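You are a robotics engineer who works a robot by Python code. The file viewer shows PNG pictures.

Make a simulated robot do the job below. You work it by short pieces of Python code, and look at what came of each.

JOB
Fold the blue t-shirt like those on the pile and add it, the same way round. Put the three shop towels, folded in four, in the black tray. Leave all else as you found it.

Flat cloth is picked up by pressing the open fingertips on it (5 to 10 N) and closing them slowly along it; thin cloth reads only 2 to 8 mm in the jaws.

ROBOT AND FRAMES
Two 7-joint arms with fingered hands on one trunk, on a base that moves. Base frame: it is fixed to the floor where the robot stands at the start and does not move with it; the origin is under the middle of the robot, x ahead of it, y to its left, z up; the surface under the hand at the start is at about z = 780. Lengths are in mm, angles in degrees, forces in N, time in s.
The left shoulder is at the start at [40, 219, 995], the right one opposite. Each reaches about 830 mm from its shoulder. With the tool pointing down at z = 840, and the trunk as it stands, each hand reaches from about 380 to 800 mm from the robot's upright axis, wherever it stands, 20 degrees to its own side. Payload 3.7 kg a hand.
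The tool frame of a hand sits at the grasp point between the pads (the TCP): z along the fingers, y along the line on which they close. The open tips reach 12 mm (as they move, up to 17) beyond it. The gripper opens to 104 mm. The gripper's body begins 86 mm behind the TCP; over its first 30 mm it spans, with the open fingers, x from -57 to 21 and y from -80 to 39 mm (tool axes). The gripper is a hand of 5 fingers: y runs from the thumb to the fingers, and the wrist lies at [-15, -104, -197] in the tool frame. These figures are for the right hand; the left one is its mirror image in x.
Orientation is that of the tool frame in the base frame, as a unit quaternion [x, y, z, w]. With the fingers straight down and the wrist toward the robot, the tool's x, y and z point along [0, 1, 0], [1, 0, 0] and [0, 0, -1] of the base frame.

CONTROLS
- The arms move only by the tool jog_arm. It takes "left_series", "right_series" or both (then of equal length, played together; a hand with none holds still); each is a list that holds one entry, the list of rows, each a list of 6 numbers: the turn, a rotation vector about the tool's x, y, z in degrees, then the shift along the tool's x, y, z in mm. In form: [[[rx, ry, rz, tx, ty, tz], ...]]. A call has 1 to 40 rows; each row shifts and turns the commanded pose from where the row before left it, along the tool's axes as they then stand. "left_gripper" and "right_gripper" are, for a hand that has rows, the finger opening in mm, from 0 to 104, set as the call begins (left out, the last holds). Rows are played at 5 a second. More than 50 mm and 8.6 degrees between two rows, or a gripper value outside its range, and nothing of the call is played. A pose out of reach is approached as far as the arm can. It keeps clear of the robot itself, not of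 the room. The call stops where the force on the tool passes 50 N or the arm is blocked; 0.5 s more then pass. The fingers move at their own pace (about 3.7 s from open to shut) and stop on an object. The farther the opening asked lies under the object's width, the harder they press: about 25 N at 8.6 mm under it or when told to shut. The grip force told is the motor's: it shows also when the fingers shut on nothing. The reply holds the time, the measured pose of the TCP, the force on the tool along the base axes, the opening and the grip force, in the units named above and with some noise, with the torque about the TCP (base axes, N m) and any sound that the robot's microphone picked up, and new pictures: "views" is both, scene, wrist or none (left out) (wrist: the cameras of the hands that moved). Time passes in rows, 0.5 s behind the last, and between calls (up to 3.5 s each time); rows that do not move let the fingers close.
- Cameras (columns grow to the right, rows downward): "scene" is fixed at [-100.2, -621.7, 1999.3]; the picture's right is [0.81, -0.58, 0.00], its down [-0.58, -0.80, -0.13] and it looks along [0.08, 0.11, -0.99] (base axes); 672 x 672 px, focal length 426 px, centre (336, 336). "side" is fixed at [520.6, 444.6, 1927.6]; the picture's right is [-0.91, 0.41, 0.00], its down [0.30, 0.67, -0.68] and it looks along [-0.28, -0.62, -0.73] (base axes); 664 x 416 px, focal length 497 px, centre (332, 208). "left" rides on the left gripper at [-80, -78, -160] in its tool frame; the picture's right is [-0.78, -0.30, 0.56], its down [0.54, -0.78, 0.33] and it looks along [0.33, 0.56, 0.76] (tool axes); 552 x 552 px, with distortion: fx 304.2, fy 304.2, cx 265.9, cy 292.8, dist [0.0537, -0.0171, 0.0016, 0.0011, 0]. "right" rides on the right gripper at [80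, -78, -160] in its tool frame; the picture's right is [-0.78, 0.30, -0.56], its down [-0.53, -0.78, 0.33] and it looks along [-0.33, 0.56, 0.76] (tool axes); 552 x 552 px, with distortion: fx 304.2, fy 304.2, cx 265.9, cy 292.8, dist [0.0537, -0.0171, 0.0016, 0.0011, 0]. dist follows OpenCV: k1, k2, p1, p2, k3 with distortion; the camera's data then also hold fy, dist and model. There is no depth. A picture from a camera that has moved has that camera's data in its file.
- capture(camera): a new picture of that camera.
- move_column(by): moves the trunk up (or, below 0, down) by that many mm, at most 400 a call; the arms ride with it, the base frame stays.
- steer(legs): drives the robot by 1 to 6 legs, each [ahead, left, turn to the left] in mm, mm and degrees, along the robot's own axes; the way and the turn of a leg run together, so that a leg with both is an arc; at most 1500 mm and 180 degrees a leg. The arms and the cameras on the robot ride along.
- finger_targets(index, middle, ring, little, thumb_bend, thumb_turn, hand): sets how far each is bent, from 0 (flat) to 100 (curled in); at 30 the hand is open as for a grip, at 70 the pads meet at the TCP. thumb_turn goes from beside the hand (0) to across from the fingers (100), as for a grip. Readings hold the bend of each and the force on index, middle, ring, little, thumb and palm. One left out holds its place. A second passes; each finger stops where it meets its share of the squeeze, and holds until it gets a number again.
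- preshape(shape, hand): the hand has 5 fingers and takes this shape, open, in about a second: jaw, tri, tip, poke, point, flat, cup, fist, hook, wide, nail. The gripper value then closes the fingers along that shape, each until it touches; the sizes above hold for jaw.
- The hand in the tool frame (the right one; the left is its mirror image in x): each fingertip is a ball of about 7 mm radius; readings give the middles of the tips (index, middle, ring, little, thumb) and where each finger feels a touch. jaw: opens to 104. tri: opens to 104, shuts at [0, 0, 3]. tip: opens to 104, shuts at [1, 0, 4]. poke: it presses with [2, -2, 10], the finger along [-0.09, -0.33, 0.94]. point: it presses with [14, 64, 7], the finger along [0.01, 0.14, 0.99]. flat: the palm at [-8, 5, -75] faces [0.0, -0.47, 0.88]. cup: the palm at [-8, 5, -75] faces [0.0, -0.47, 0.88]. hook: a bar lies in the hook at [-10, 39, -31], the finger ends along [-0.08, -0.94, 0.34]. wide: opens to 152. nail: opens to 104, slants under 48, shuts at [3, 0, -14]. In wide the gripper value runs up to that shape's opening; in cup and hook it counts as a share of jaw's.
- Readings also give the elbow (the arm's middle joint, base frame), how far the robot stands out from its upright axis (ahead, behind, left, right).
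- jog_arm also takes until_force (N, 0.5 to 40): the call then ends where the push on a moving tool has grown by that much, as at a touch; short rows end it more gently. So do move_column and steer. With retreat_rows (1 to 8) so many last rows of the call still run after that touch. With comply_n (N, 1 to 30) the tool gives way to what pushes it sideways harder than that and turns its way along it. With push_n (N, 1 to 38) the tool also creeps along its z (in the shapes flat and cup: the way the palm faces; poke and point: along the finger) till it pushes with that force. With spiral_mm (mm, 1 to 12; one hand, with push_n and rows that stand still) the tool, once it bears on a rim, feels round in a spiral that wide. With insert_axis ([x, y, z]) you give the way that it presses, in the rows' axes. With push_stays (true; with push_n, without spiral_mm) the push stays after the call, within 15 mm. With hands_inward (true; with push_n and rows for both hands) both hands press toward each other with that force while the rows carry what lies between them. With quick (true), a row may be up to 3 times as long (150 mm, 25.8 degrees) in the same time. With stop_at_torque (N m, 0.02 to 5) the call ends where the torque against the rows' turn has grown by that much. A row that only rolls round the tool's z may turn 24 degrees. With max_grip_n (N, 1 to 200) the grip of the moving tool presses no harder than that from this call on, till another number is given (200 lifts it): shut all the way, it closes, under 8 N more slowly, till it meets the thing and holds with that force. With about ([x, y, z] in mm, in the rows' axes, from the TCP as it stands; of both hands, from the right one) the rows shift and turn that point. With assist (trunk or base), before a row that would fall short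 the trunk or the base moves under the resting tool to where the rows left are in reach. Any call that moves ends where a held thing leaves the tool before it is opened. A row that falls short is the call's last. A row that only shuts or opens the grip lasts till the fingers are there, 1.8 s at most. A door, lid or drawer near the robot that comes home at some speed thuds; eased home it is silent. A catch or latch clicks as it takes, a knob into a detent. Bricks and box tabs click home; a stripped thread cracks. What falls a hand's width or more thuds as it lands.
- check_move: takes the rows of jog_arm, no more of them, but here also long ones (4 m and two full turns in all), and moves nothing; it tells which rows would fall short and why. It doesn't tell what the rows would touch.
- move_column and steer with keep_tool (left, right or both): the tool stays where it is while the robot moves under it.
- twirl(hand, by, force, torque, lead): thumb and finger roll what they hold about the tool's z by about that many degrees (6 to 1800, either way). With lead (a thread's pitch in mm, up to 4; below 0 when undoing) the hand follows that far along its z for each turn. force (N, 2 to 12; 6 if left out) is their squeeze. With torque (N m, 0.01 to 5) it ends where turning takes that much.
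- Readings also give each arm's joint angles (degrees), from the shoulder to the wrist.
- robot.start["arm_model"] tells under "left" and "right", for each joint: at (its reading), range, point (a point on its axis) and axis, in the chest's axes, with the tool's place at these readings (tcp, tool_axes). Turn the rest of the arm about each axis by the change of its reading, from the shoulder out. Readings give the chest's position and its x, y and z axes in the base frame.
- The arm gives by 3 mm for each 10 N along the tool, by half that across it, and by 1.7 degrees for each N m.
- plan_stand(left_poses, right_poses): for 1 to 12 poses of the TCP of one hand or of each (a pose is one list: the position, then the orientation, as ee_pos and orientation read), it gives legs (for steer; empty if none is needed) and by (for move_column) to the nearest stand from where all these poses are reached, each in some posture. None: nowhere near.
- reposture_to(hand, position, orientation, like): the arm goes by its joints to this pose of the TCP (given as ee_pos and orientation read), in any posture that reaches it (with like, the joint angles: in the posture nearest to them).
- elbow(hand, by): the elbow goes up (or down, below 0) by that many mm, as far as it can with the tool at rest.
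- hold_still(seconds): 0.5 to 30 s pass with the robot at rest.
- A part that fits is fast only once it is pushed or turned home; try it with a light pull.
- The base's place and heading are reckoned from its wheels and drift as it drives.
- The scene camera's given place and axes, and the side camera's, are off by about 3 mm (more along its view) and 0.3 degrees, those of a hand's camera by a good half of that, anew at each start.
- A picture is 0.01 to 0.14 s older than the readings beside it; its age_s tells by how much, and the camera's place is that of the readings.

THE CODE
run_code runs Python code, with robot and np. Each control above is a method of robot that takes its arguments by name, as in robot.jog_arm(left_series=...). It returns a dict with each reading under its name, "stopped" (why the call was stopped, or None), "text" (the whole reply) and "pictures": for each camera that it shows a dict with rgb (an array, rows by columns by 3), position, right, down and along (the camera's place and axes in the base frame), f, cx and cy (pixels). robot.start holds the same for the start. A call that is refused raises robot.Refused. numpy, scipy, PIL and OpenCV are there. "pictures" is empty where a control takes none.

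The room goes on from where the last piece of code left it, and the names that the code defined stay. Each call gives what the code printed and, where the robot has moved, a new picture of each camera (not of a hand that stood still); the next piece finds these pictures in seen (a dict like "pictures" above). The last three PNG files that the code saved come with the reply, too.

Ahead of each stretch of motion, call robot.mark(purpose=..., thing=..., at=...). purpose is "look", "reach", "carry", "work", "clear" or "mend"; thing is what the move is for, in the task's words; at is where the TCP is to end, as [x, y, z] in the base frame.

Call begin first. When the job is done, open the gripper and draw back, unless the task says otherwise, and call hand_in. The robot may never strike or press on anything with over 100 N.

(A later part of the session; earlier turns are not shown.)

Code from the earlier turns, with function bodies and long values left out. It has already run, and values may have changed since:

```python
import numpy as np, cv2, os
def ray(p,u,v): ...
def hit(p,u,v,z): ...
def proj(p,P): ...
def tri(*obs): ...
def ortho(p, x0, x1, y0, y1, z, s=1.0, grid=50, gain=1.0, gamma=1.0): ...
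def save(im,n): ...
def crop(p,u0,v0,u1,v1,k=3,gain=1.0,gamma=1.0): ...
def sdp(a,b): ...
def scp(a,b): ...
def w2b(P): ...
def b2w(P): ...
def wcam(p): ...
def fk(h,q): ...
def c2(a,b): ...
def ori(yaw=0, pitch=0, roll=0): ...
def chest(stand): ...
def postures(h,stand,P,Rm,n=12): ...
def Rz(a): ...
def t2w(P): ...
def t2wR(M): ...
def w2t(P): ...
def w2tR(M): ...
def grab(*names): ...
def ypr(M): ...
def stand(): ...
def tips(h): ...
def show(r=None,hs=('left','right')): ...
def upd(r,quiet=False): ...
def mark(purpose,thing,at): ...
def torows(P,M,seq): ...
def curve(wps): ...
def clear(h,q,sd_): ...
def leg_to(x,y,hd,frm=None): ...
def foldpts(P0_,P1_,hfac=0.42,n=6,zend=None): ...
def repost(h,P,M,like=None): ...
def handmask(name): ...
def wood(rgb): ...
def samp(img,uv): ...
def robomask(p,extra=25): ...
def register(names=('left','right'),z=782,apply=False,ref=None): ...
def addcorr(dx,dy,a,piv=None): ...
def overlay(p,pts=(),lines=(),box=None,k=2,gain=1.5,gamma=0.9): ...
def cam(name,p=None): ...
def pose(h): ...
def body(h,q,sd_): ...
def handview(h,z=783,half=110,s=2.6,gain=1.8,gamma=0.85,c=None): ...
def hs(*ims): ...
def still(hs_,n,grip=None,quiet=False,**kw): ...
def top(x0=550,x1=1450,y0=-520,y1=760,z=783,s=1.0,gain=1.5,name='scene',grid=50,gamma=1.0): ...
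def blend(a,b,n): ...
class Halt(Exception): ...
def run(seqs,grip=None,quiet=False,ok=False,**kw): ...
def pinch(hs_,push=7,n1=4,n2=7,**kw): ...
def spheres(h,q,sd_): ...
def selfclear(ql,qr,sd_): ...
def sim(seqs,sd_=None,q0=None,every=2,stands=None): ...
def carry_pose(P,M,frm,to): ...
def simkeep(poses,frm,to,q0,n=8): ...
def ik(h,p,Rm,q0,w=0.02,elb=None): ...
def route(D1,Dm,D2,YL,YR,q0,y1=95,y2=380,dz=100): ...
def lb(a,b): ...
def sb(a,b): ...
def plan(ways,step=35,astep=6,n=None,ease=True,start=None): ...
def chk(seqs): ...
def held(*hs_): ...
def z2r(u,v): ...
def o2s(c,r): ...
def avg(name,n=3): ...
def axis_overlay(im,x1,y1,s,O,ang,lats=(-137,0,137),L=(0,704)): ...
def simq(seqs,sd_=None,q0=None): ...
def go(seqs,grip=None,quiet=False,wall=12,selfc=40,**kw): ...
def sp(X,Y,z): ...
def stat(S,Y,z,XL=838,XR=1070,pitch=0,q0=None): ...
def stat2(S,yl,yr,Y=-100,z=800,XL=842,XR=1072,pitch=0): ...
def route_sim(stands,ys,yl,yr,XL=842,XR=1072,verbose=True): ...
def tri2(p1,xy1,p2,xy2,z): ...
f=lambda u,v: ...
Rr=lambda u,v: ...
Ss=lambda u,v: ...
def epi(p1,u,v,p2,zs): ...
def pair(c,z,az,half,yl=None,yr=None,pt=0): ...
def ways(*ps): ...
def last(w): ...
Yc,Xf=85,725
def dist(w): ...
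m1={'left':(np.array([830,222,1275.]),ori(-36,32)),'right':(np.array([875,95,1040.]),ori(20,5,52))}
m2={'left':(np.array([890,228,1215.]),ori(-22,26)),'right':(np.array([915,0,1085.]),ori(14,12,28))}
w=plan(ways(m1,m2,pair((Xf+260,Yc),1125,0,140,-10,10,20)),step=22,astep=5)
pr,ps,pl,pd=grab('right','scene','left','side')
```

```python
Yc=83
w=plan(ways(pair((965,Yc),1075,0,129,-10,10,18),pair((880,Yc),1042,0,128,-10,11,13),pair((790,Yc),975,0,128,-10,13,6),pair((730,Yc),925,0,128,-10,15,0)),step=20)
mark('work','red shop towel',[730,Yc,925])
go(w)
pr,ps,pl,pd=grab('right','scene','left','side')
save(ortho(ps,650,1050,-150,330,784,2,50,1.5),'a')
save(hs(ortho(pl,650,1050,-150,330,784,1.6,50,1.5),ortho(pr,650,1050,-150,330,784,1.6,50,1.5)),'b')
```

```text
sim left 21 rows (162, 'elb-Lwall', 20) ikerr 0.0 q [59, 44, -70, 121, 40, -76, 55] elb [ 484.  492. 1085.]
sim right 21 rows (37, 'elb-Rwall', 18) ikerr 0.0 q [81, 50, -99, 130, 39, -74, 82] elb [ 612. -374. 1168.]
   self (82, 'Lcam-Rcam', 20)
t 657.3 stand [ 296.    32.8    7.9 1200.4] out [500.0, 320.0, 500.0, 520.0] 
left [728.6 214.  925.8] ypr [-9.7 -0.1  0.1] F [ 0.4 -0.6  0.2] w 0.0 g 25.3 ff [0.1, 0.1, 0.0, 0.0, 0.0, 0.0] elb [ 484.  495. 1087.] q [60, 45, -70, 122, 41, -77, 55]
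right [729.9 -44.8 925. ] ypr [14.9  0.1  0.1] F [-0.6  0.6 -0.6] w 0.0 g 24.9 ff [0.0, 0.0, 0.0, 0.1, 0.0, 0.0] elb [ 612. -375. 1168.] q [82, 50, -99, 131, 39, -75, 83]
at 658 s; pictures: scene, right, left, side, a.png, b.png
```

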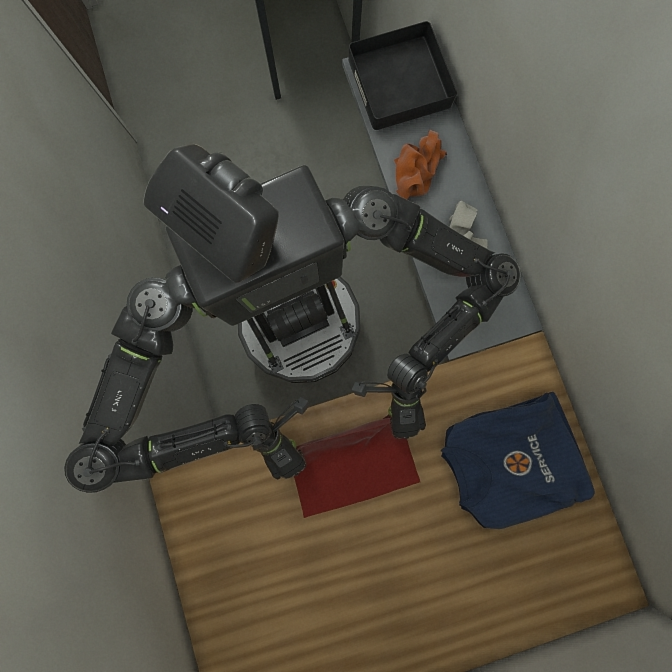

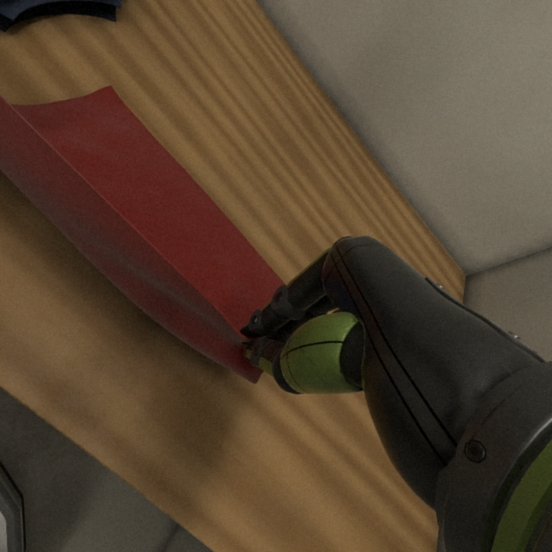

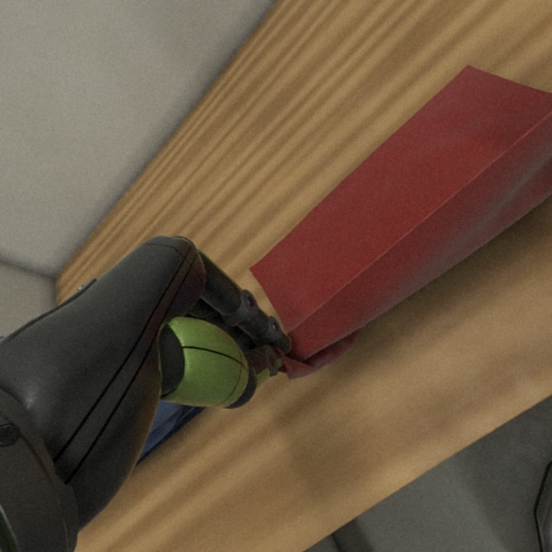

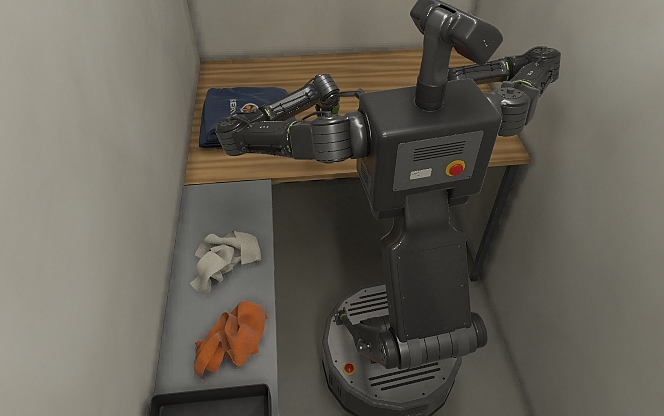

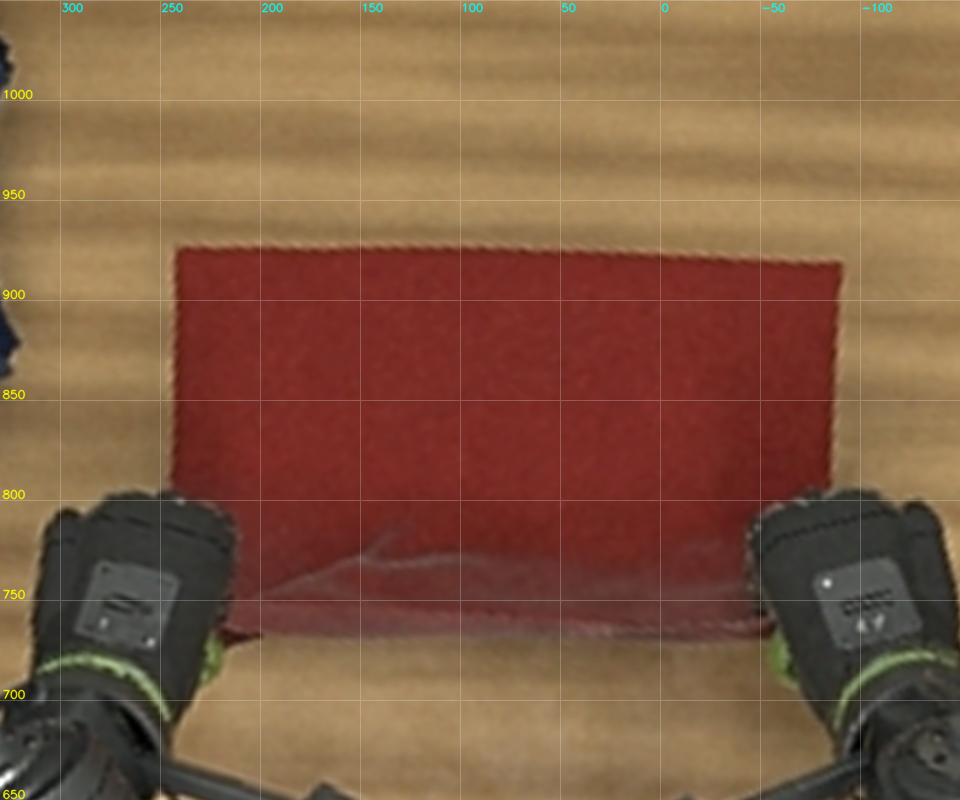

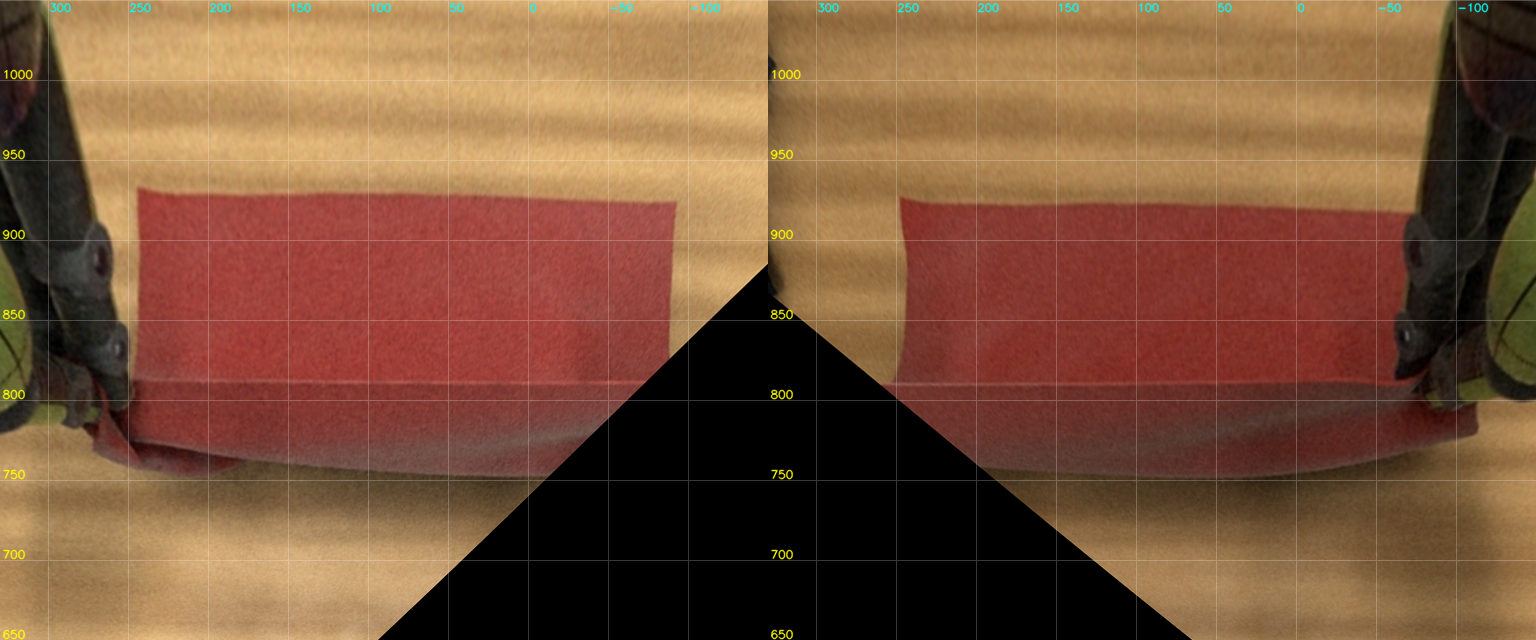

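```python
def foldto(PL,PR,yl,yr,pt=-15):
    s={h:pose(h) for h in ('left','right')};E={'left':np.array(PL,float),'right':np.array(PR,float)};ye={'left':yl,'right':yr}
    W={}
    for h in s:
        P0=s[h][0];y0=ypr(s[h][1])[0];p0=ypr(s[h][1])[1];W[h]=[]
        for a,b in ((.35,.15),(.7,.48),(.95,.88),(1,1)):
            P=P0+(E[h]-P0)*[a,a,b];W[h].append((P,ori(y0+(ye[h]-y0)*a,p0+(pt-p0)*a)))
    return plan(W,step=16)
mark('work','red shop towel',[900,80,810])
go(foldto((898,208,810),(900,-50,810),-10,12))
pr,ps,pl,pd=grab('right','scene','left','side')
save(ortho(ps,650,1050,-150,330,788,2,50,1.5),'a')
save(hs(ortho(pl,700,1000,-120,300,788,1.8,50,1.5),ortho(pr,700,1000,-120,300,788,1.8,50,1.5)),'b')
```

```text
sim left 17 rows (83, 'palm-table', 16) ikerr 0.0 q [65, 11, -72, 47, 57, -61, 18] elb [ 585.  338. 1075.]
sim right 17 rows (38, 'elb-Rwall', 0) ikerr 0.0 q [75, 28, -98, 67, 67, -54, 45] elb [ 659. -270. 1124.]
   self (62, 'Lcam-Rcam', 16)
t 662.6 stand [ 296.    32.8    7.9 1202.3] out [690.0, 310.0, 340.0, 430.0] 
left [898.  208.8 809.5] ypr [-10.  -15.3  -0.1] F [ 0.4 -2.1  0.7] w 0.0 g 25.3 ff [0.0, 0.0, 0.0, 0.1, 0.0, 0.0] elb [ 584.  344. 1075.] q [65, 12, -72, 49, 57, -62, 19]
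right [899.9 -51.3 809.4] ypr [ 12.  -14.9   0. ] F [-0.5  1.  -0.2] w 0.0 g 24.9 ff [0.0, 0.1, 0.0, 0.1, 0.0, 0.0] elb [ 657. -273. 1124.] q [75, 29, -97, 69, 66, -55, 45]
at 664 s; pictures: scene, right, left, side, a.png, b.png
```

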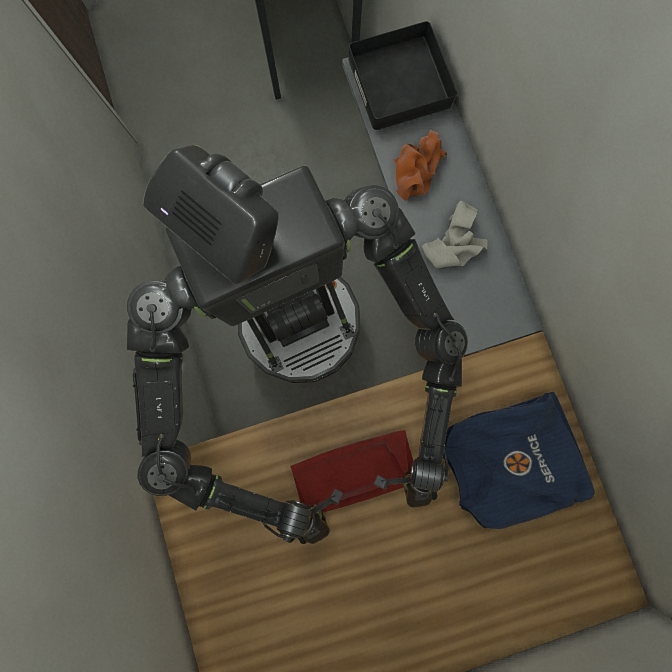

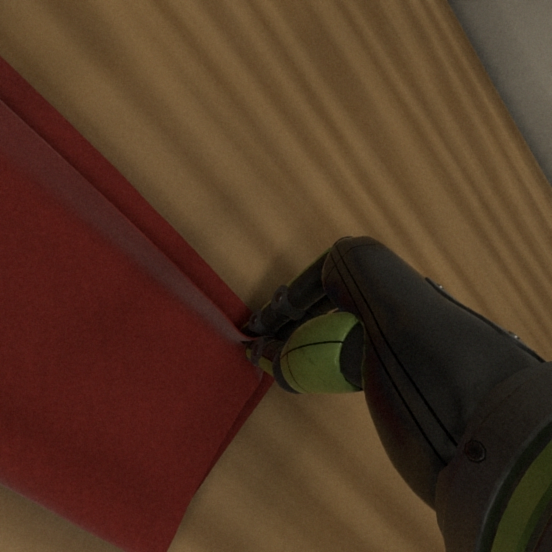

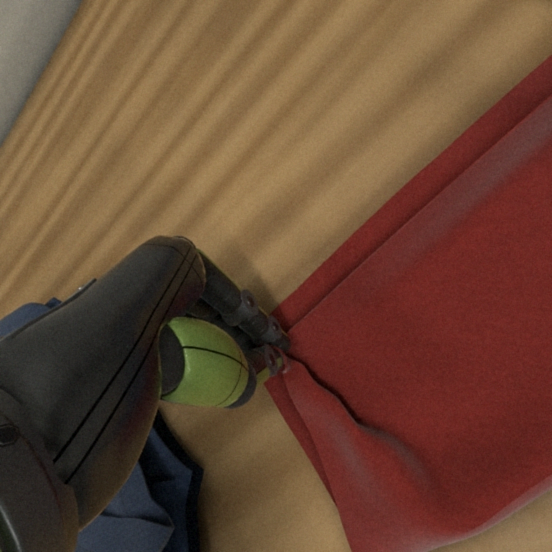

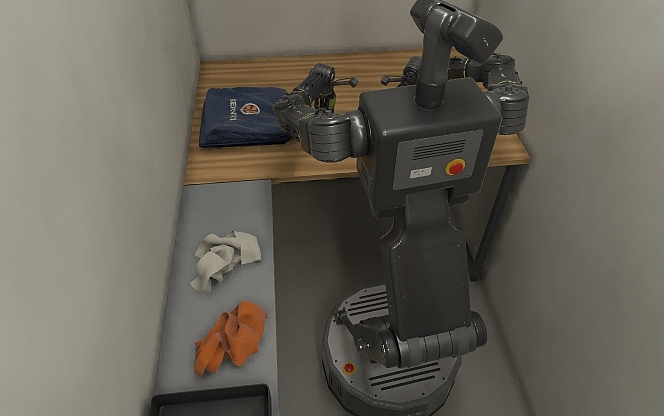

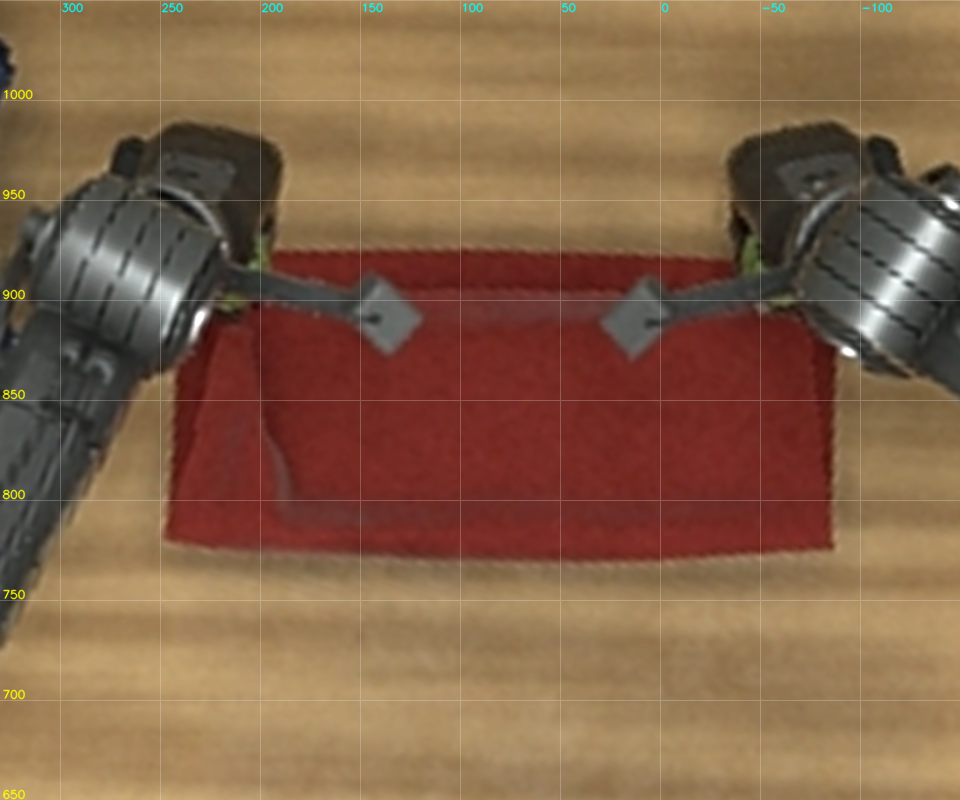

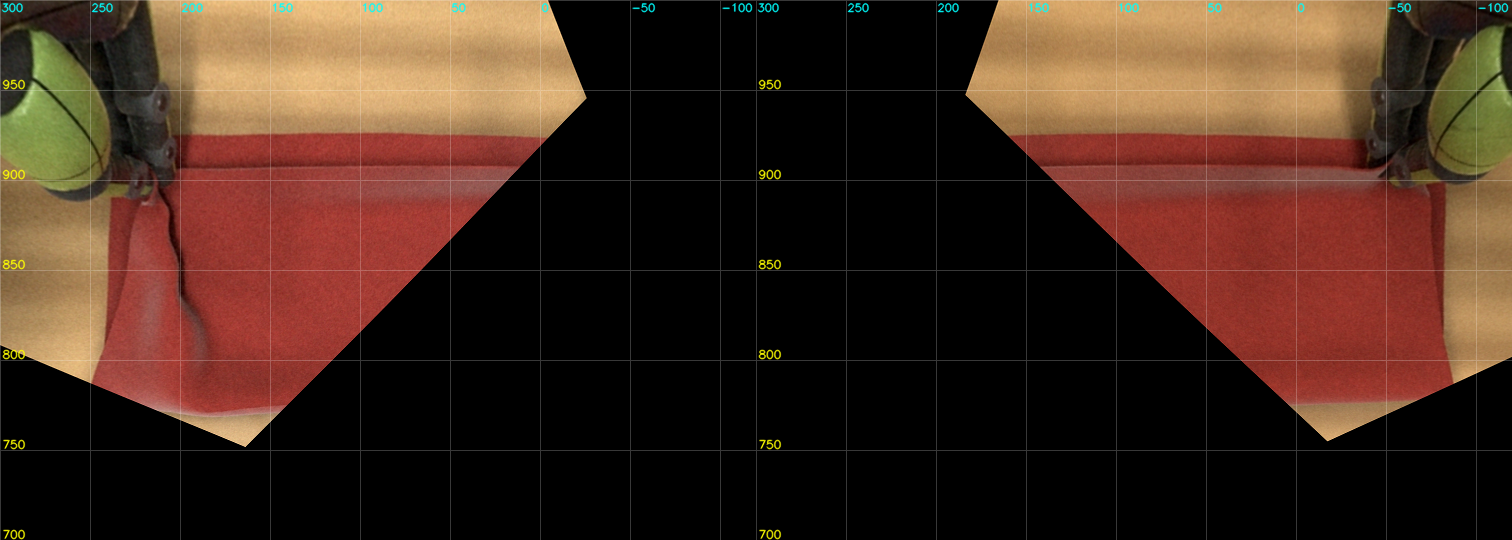

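```python
mark('clear','red shop towel',[880,80,890])
still(['left','right'],4,{'left':24,'right':24},quiet=True)
u1={'left':(np.array([904,209,835.]),ori(-10,-14)),'right':(np.array([906,-51,835.]),ori(12,-14))}
u2={'left':(np.array([885,205,885.]),ori(-25,-6)),'right':(np.array([905,-45,885.]),ori(27,-6))}
go(plan(ways(u1,u2),step=16))
pr,ps,pl,pd=grab('right','scene','left','side')
save(ortho(ps,650,1050,-150,330,788,2,50,1.5),'a')
save(hs(ortho(pl,700,1000,-120,300,788,1.8,50,1.5),ortho(pr,700,1000,-120,300,788,1.8,50,1.5)),'b')
```

```text
sim left 7 rows (88, 'palm-table', 0) ikerr 0.0 q [67, 23, -70, 69, 61, -62, 10] elb [ 565.  401. 1089.]
sim right 7 rows (89, 'palm-table', 0) ikerr 0.0 q [80, 36, -95, 80, 67, -51, 33] elb [ 650. -310. 1156.]
   self (65, 'Lcam-Rcam', 0)
t 667.5 stand [ 296.    32.8    7.9 1202.5] out [680.0, 310.0, 410.0, 460.0] 
left [884.  204.5 885.6] ypr [-24.9  -6.    0.4] F [ 0.4 -0.5  0.1] w 22.9 g 0.1 ff [0.0, 0.0, 0.0, 0.1, 0.0, 0.0] elb [ 564.  406. 1093.] q [67, 24, -71, 72, 60, -62, 12]
right [904.7 -43.7 885.5] ypr [27.2 -6.1 -0.1] F [-0.7  0.1 -0.5] w 24.1 g 0.0 ff [0.0, 0.1, 0.0, 0.1, 0.0, 0.1] elb [ 649. -311. 1158.] q [81, 36, -96, 81, 67, -51, 34]
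at 667 s; pictures: scene, right, left, side, a.png, b.png
```

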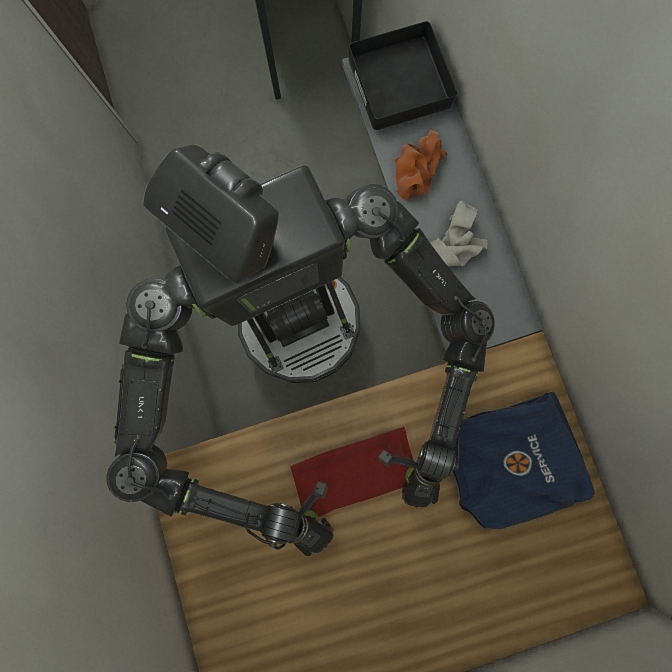

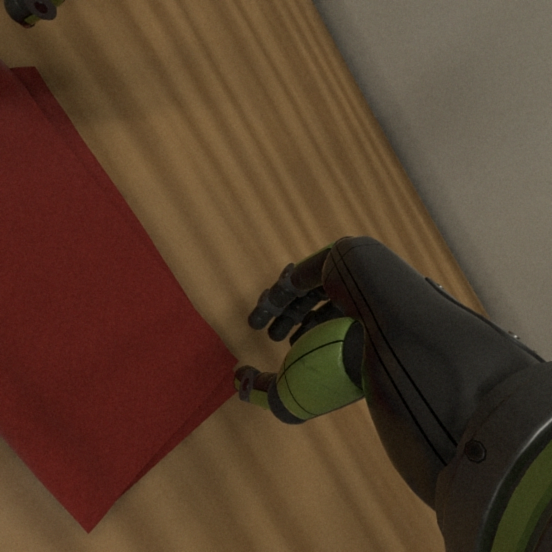

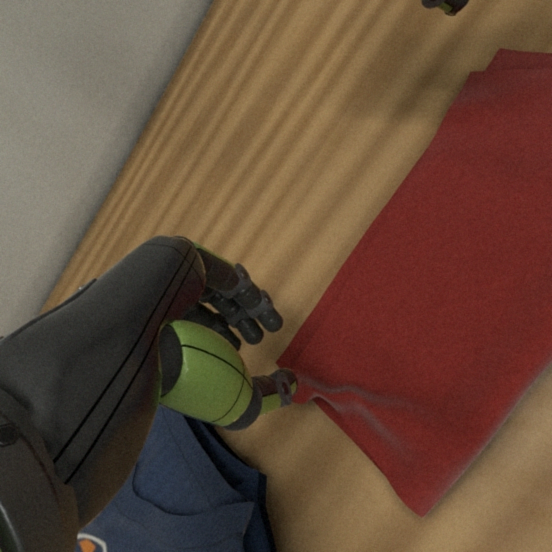

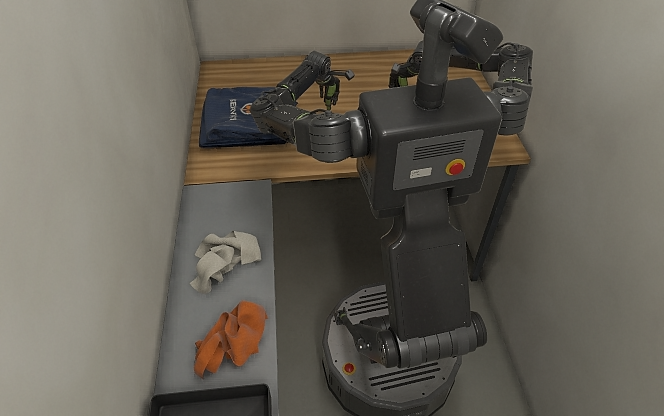

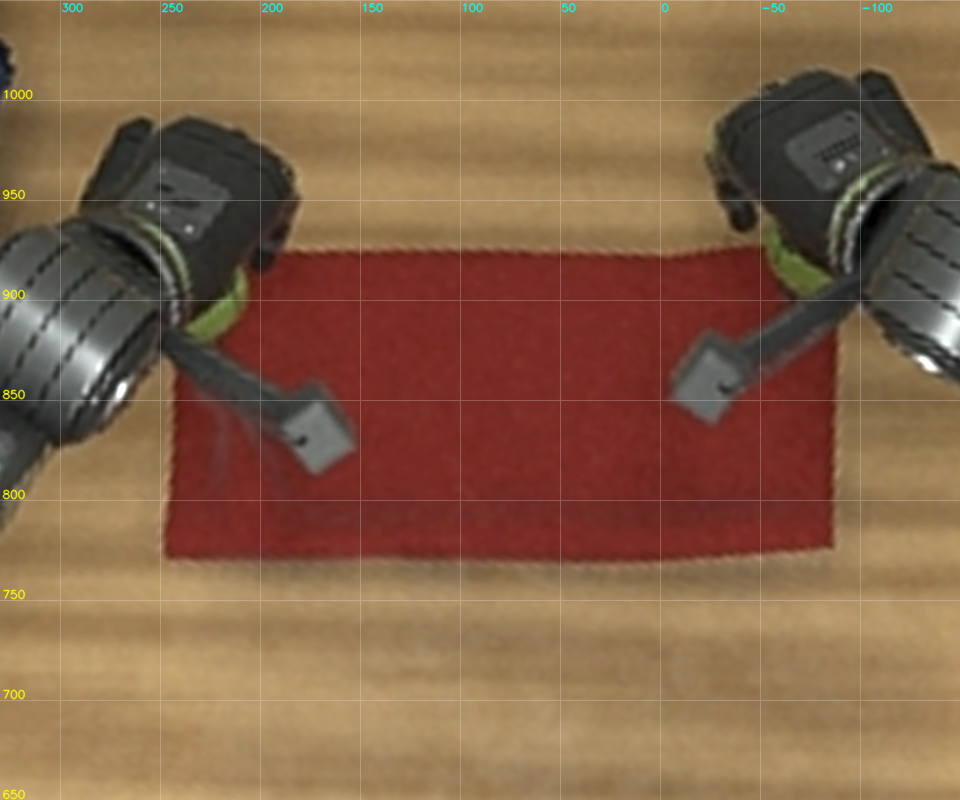

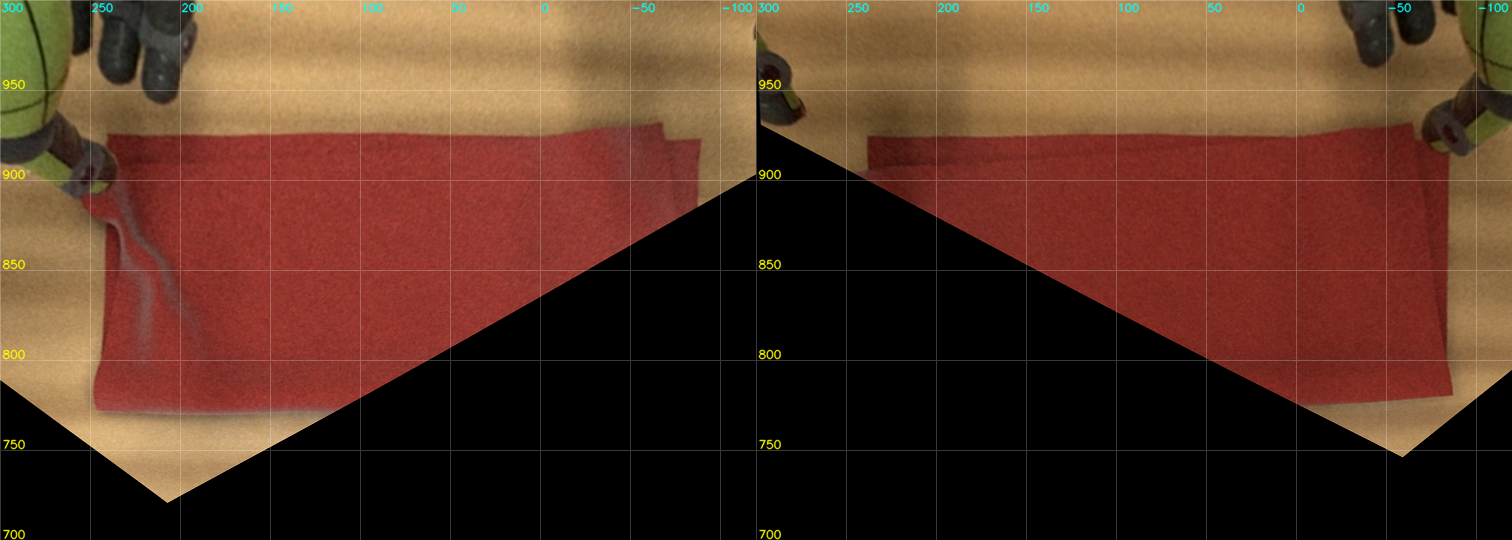

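```python
mark('work','red shop towel',[895,-57,797])
h1={'left':(np.array([900,218,835.]),ori(-8,-13)),'right':(np.array([902,-36,835.]),ori(45,0))}
h2={'left':(np.array([901,220,804.]),ori(-3,-15)),'right':(np.array([900,-33,803.]),ori(50,0))}
go(plan(ways(h1,h2),step=18),quiet=True)
still(['left'],4,push_n=5,push_stays=True)
print(tips('left').round(0))
pr,pl=grab('right','left')
save(hs(handview('left',784,70,5,1.6),handview('right',787,70,5,1.8)),'a')
```

```text
> left_still pressing with: 5
t 670.5 stand [ 296.    32.8    7.9 1202.6] out [690.0, 310.0, 340.0, 460.0] 
left [900.7 219.4 796.6] ypr [ -3.1 -15.   -0.2] F [ 0.6 -0.9  2. ] w 22.6 g 0.1 ff [0.0, 0.0, 0.0, 0.0, 0.0, 0.0] elb [ 581.  342. 1070.] q [64, 12, -72, 47, 54, -61, 25]
right [900.5 -34.3 802.4] ypr [50.  -0.1  0.1] F [-0.7 -0.2 -0.4] w 24.1 g 0.1 ff [0.0, 0.0, 0.0, 0.0, 0.0, 0.0] elb [ 640. -306. 1109.] q [70, 35, -95, 71, 84, -32, -6]
[[917. 213. 788.]
 [918. 229. 787.]
 [921. 247. 792.]
 [927. 260. 802.]
 [880. 220. 798.]]
at 670 s; pictures: scene, right, left, side, a.png
```

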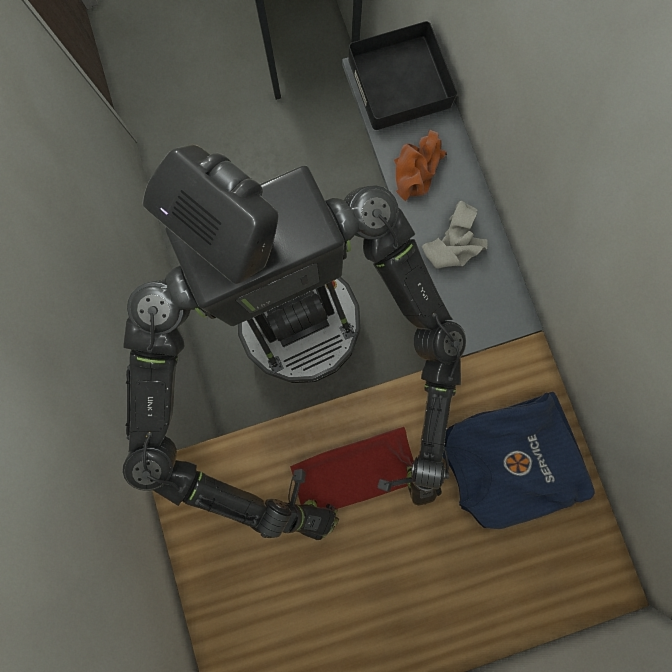

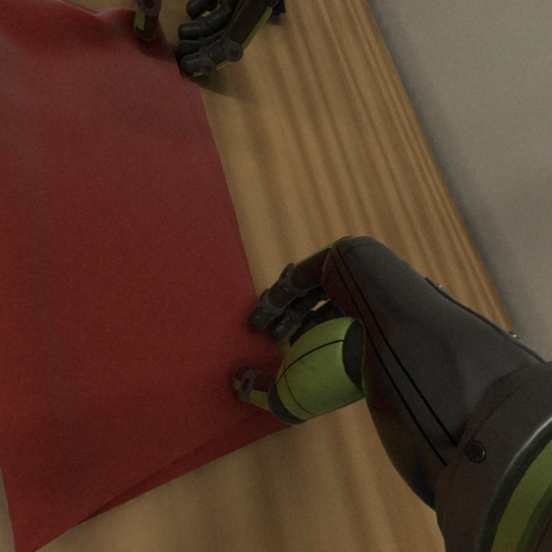

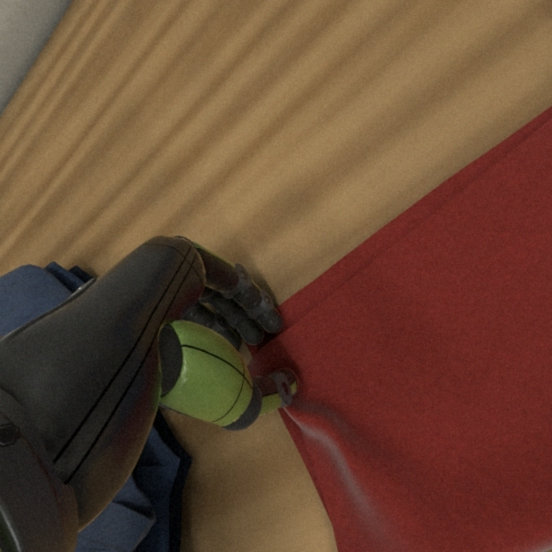

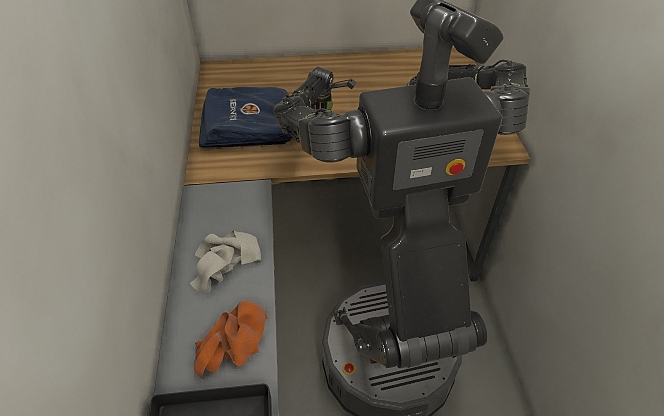

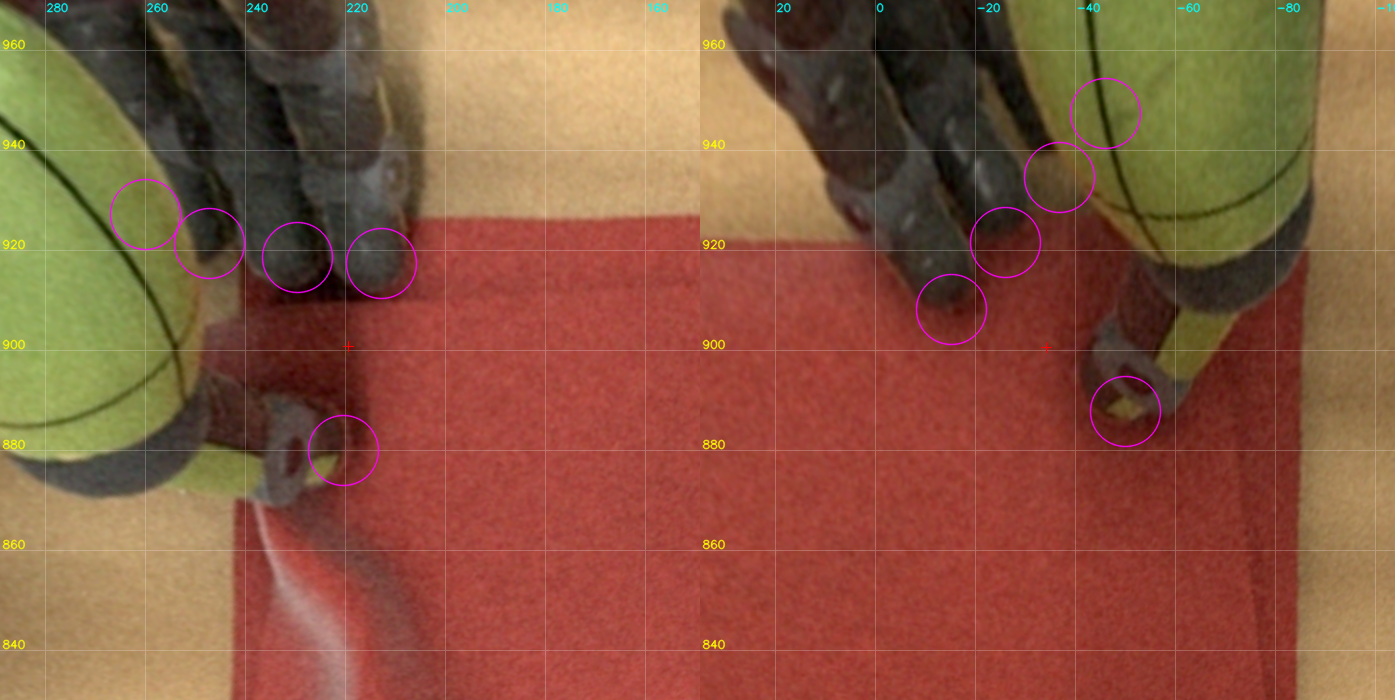

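```python
P,M=pose('right')
run(plan({'right':[((P[0],P[1],795.5),M)]},n=2),quiet=True)
still(['right'],4,push_n=2)
P,M=pose('right')
run(plan({'right':[(P+[-4,-22,0],M)]},n=6),push_n=2)
pr,pl=grab('right','left')
save(hs(ortho(pl,740,960,-110,290,785,2,50,1.6),ortho(pr,740,960,-110,290,785,2,50,2.0)),'a')
```

```text
> left_still pressing with: 5
  > left_still pressing with: 5
t 672.6 stand [ 296.    32.8    7.9 1202.6] out [690.0, 310.0, 340.0, 450.0] 
left [899.8 219.4 795.8] ypr [ -3.1 -14.8  -0.3] F [-0.1 -1.1  4.2] w 23.7 g 0.0 ff [0.1, 0.0, 0.0, 0.0, 0.1, 0.0] elb [ 581.  342. 1069.] q [64, 12, -72, 47, 54, -60, 25]
right [900.8 -33.8 792.7] ypr [50.   0.   0.1] F [-1.   0.3  1.7] w 24.1 g 0.1 ff [0.0, 0.1, 0.1, 0.0, 0.0, 0.0] elb [ 640. -302. 1103.] q [69, 34, -95, 69, 84, -32, -8]
  > left_still pressing with: 5
t 674.3 stand [ 296.    32.8    7.9 1202.6] out [690.0, 310.0, 340.0, 460.0] 
left [899.7 219.2 796. ] ypr [ -3.1 -14.8  -0.4] F [-0.4 -1.4  4.7] w 24.1 g 0.1 ff [0.0, 0.1, 0.0, 0.0, 0.0, 0.0] elb [ 581.  342. 1070.] q [64, 12, -72, 47, 54, -60, 25]
right [896.4 -54.9 792.7] ypr [50.   0.   0.1] F [0.2 1.4 3.3] w 25.2 g 0.1 ff [0.1, 0.0, 0.1, 0.0, 0.1, 0.0] elb [ 632. -319. 1104.] q [68, 37, -94, 71, 85, -32, -10]
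at 674 s; pictures: scene, right, side, a.png
```

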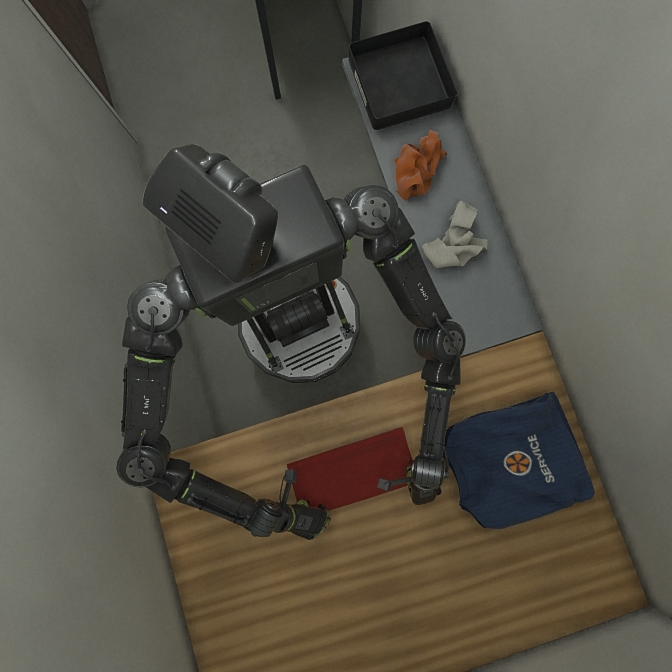

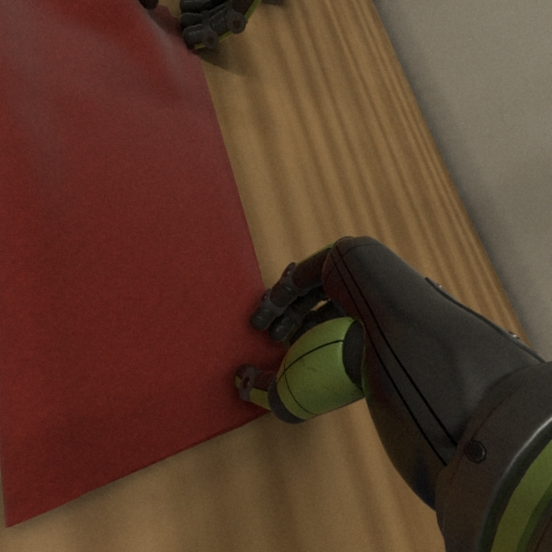

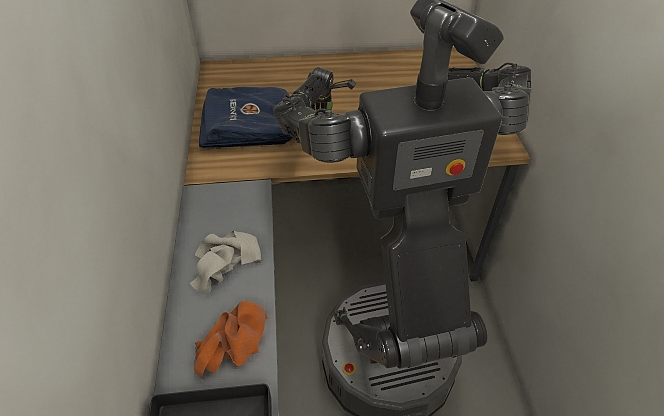

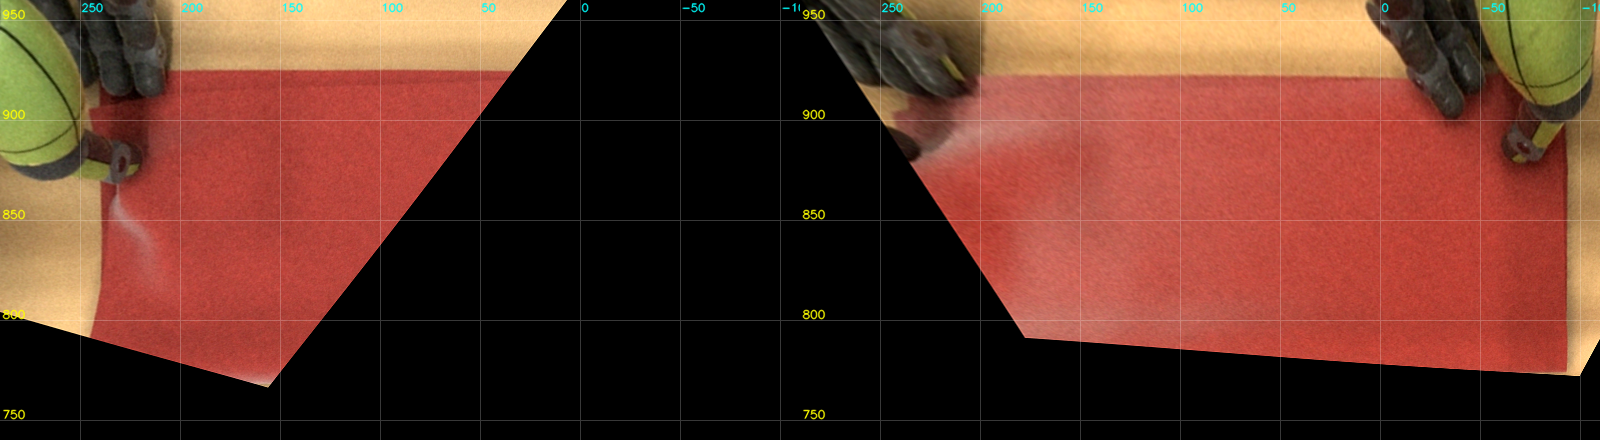

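```python
mark('reach','red shop towel',[845,75,800])
cur={h:pose(h) for h in ('left','right')}
u1={h:(cur[h][0]+[0,0,25],cur[h][1]) for h in cur}
u2={'left':(np.array([830,185,860.]),ori(-45,-4)),'right':(np.array([905,-15,855.]),ori(70,0))}
u3={'left':(np.array([787,105,850.]),ori(-85)),'right':(np.array([905,50,850.]),ori(85))}
run(plan(ways(u1),n=3),quiet=True)
go(plan(ways(u2,u3),step=22),grip={'left':48,'right':48},selfc=20)
pr,ps,pl,pd=grab('right','scene','left','side')
save(ortho(ps,650,1050,-150,330,785,2,50,1.5),'a')
save(hs(ortho(pl,740,960,-110,290,784,2,50,1.6),ortho(pr,740,960,-110,290,784,2,50,2.0)),'b')
```

```text
sim left 17 rows (96, 'palm-table', 0) ikerr 0.0 q [60, 19, -68, 72, 88, -66, -52] elb [ 557.  380. 1054.]
sim right 17 rows (90, 'elb-Rwall', 0) ikerr 0.0 q [71, 16, -81, 44, 108, -58, -62] elb [ 667. -204. 1107.]
   self (30, 'Llf-Rif', 14)
t 679.3 stand [ 296.    32.8    7.9 1202.6] out [670.0, 310.0, 390.0, 370.0] 
left [786.4 105.2 850.2] ypr [-84.8  -0.1   0.1] F [0.1 0.3 0.5] w 44.4 g 0.0 ff [0.1, 0.0, 0.0, 0.0, 0.0, 0.0] elb [ 557.  386. 1056.] q [60, 20, -69, 74, 88, -65, -50]
right [904.3  51.3 850.1] ypr [84.8 -0.2 -0.4] F [-0.4  0.1 -0.5] w 45.9 g 0.1 ff [0.0, 0.0, 0.1, 0.0, 0.1, 0.0] elb [ 667. -212. 1109.] q [72, 18, -83, 47, 108, -56, -60]
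at 679 s; pictures: scene, right, left, side, a.png, b.png
```

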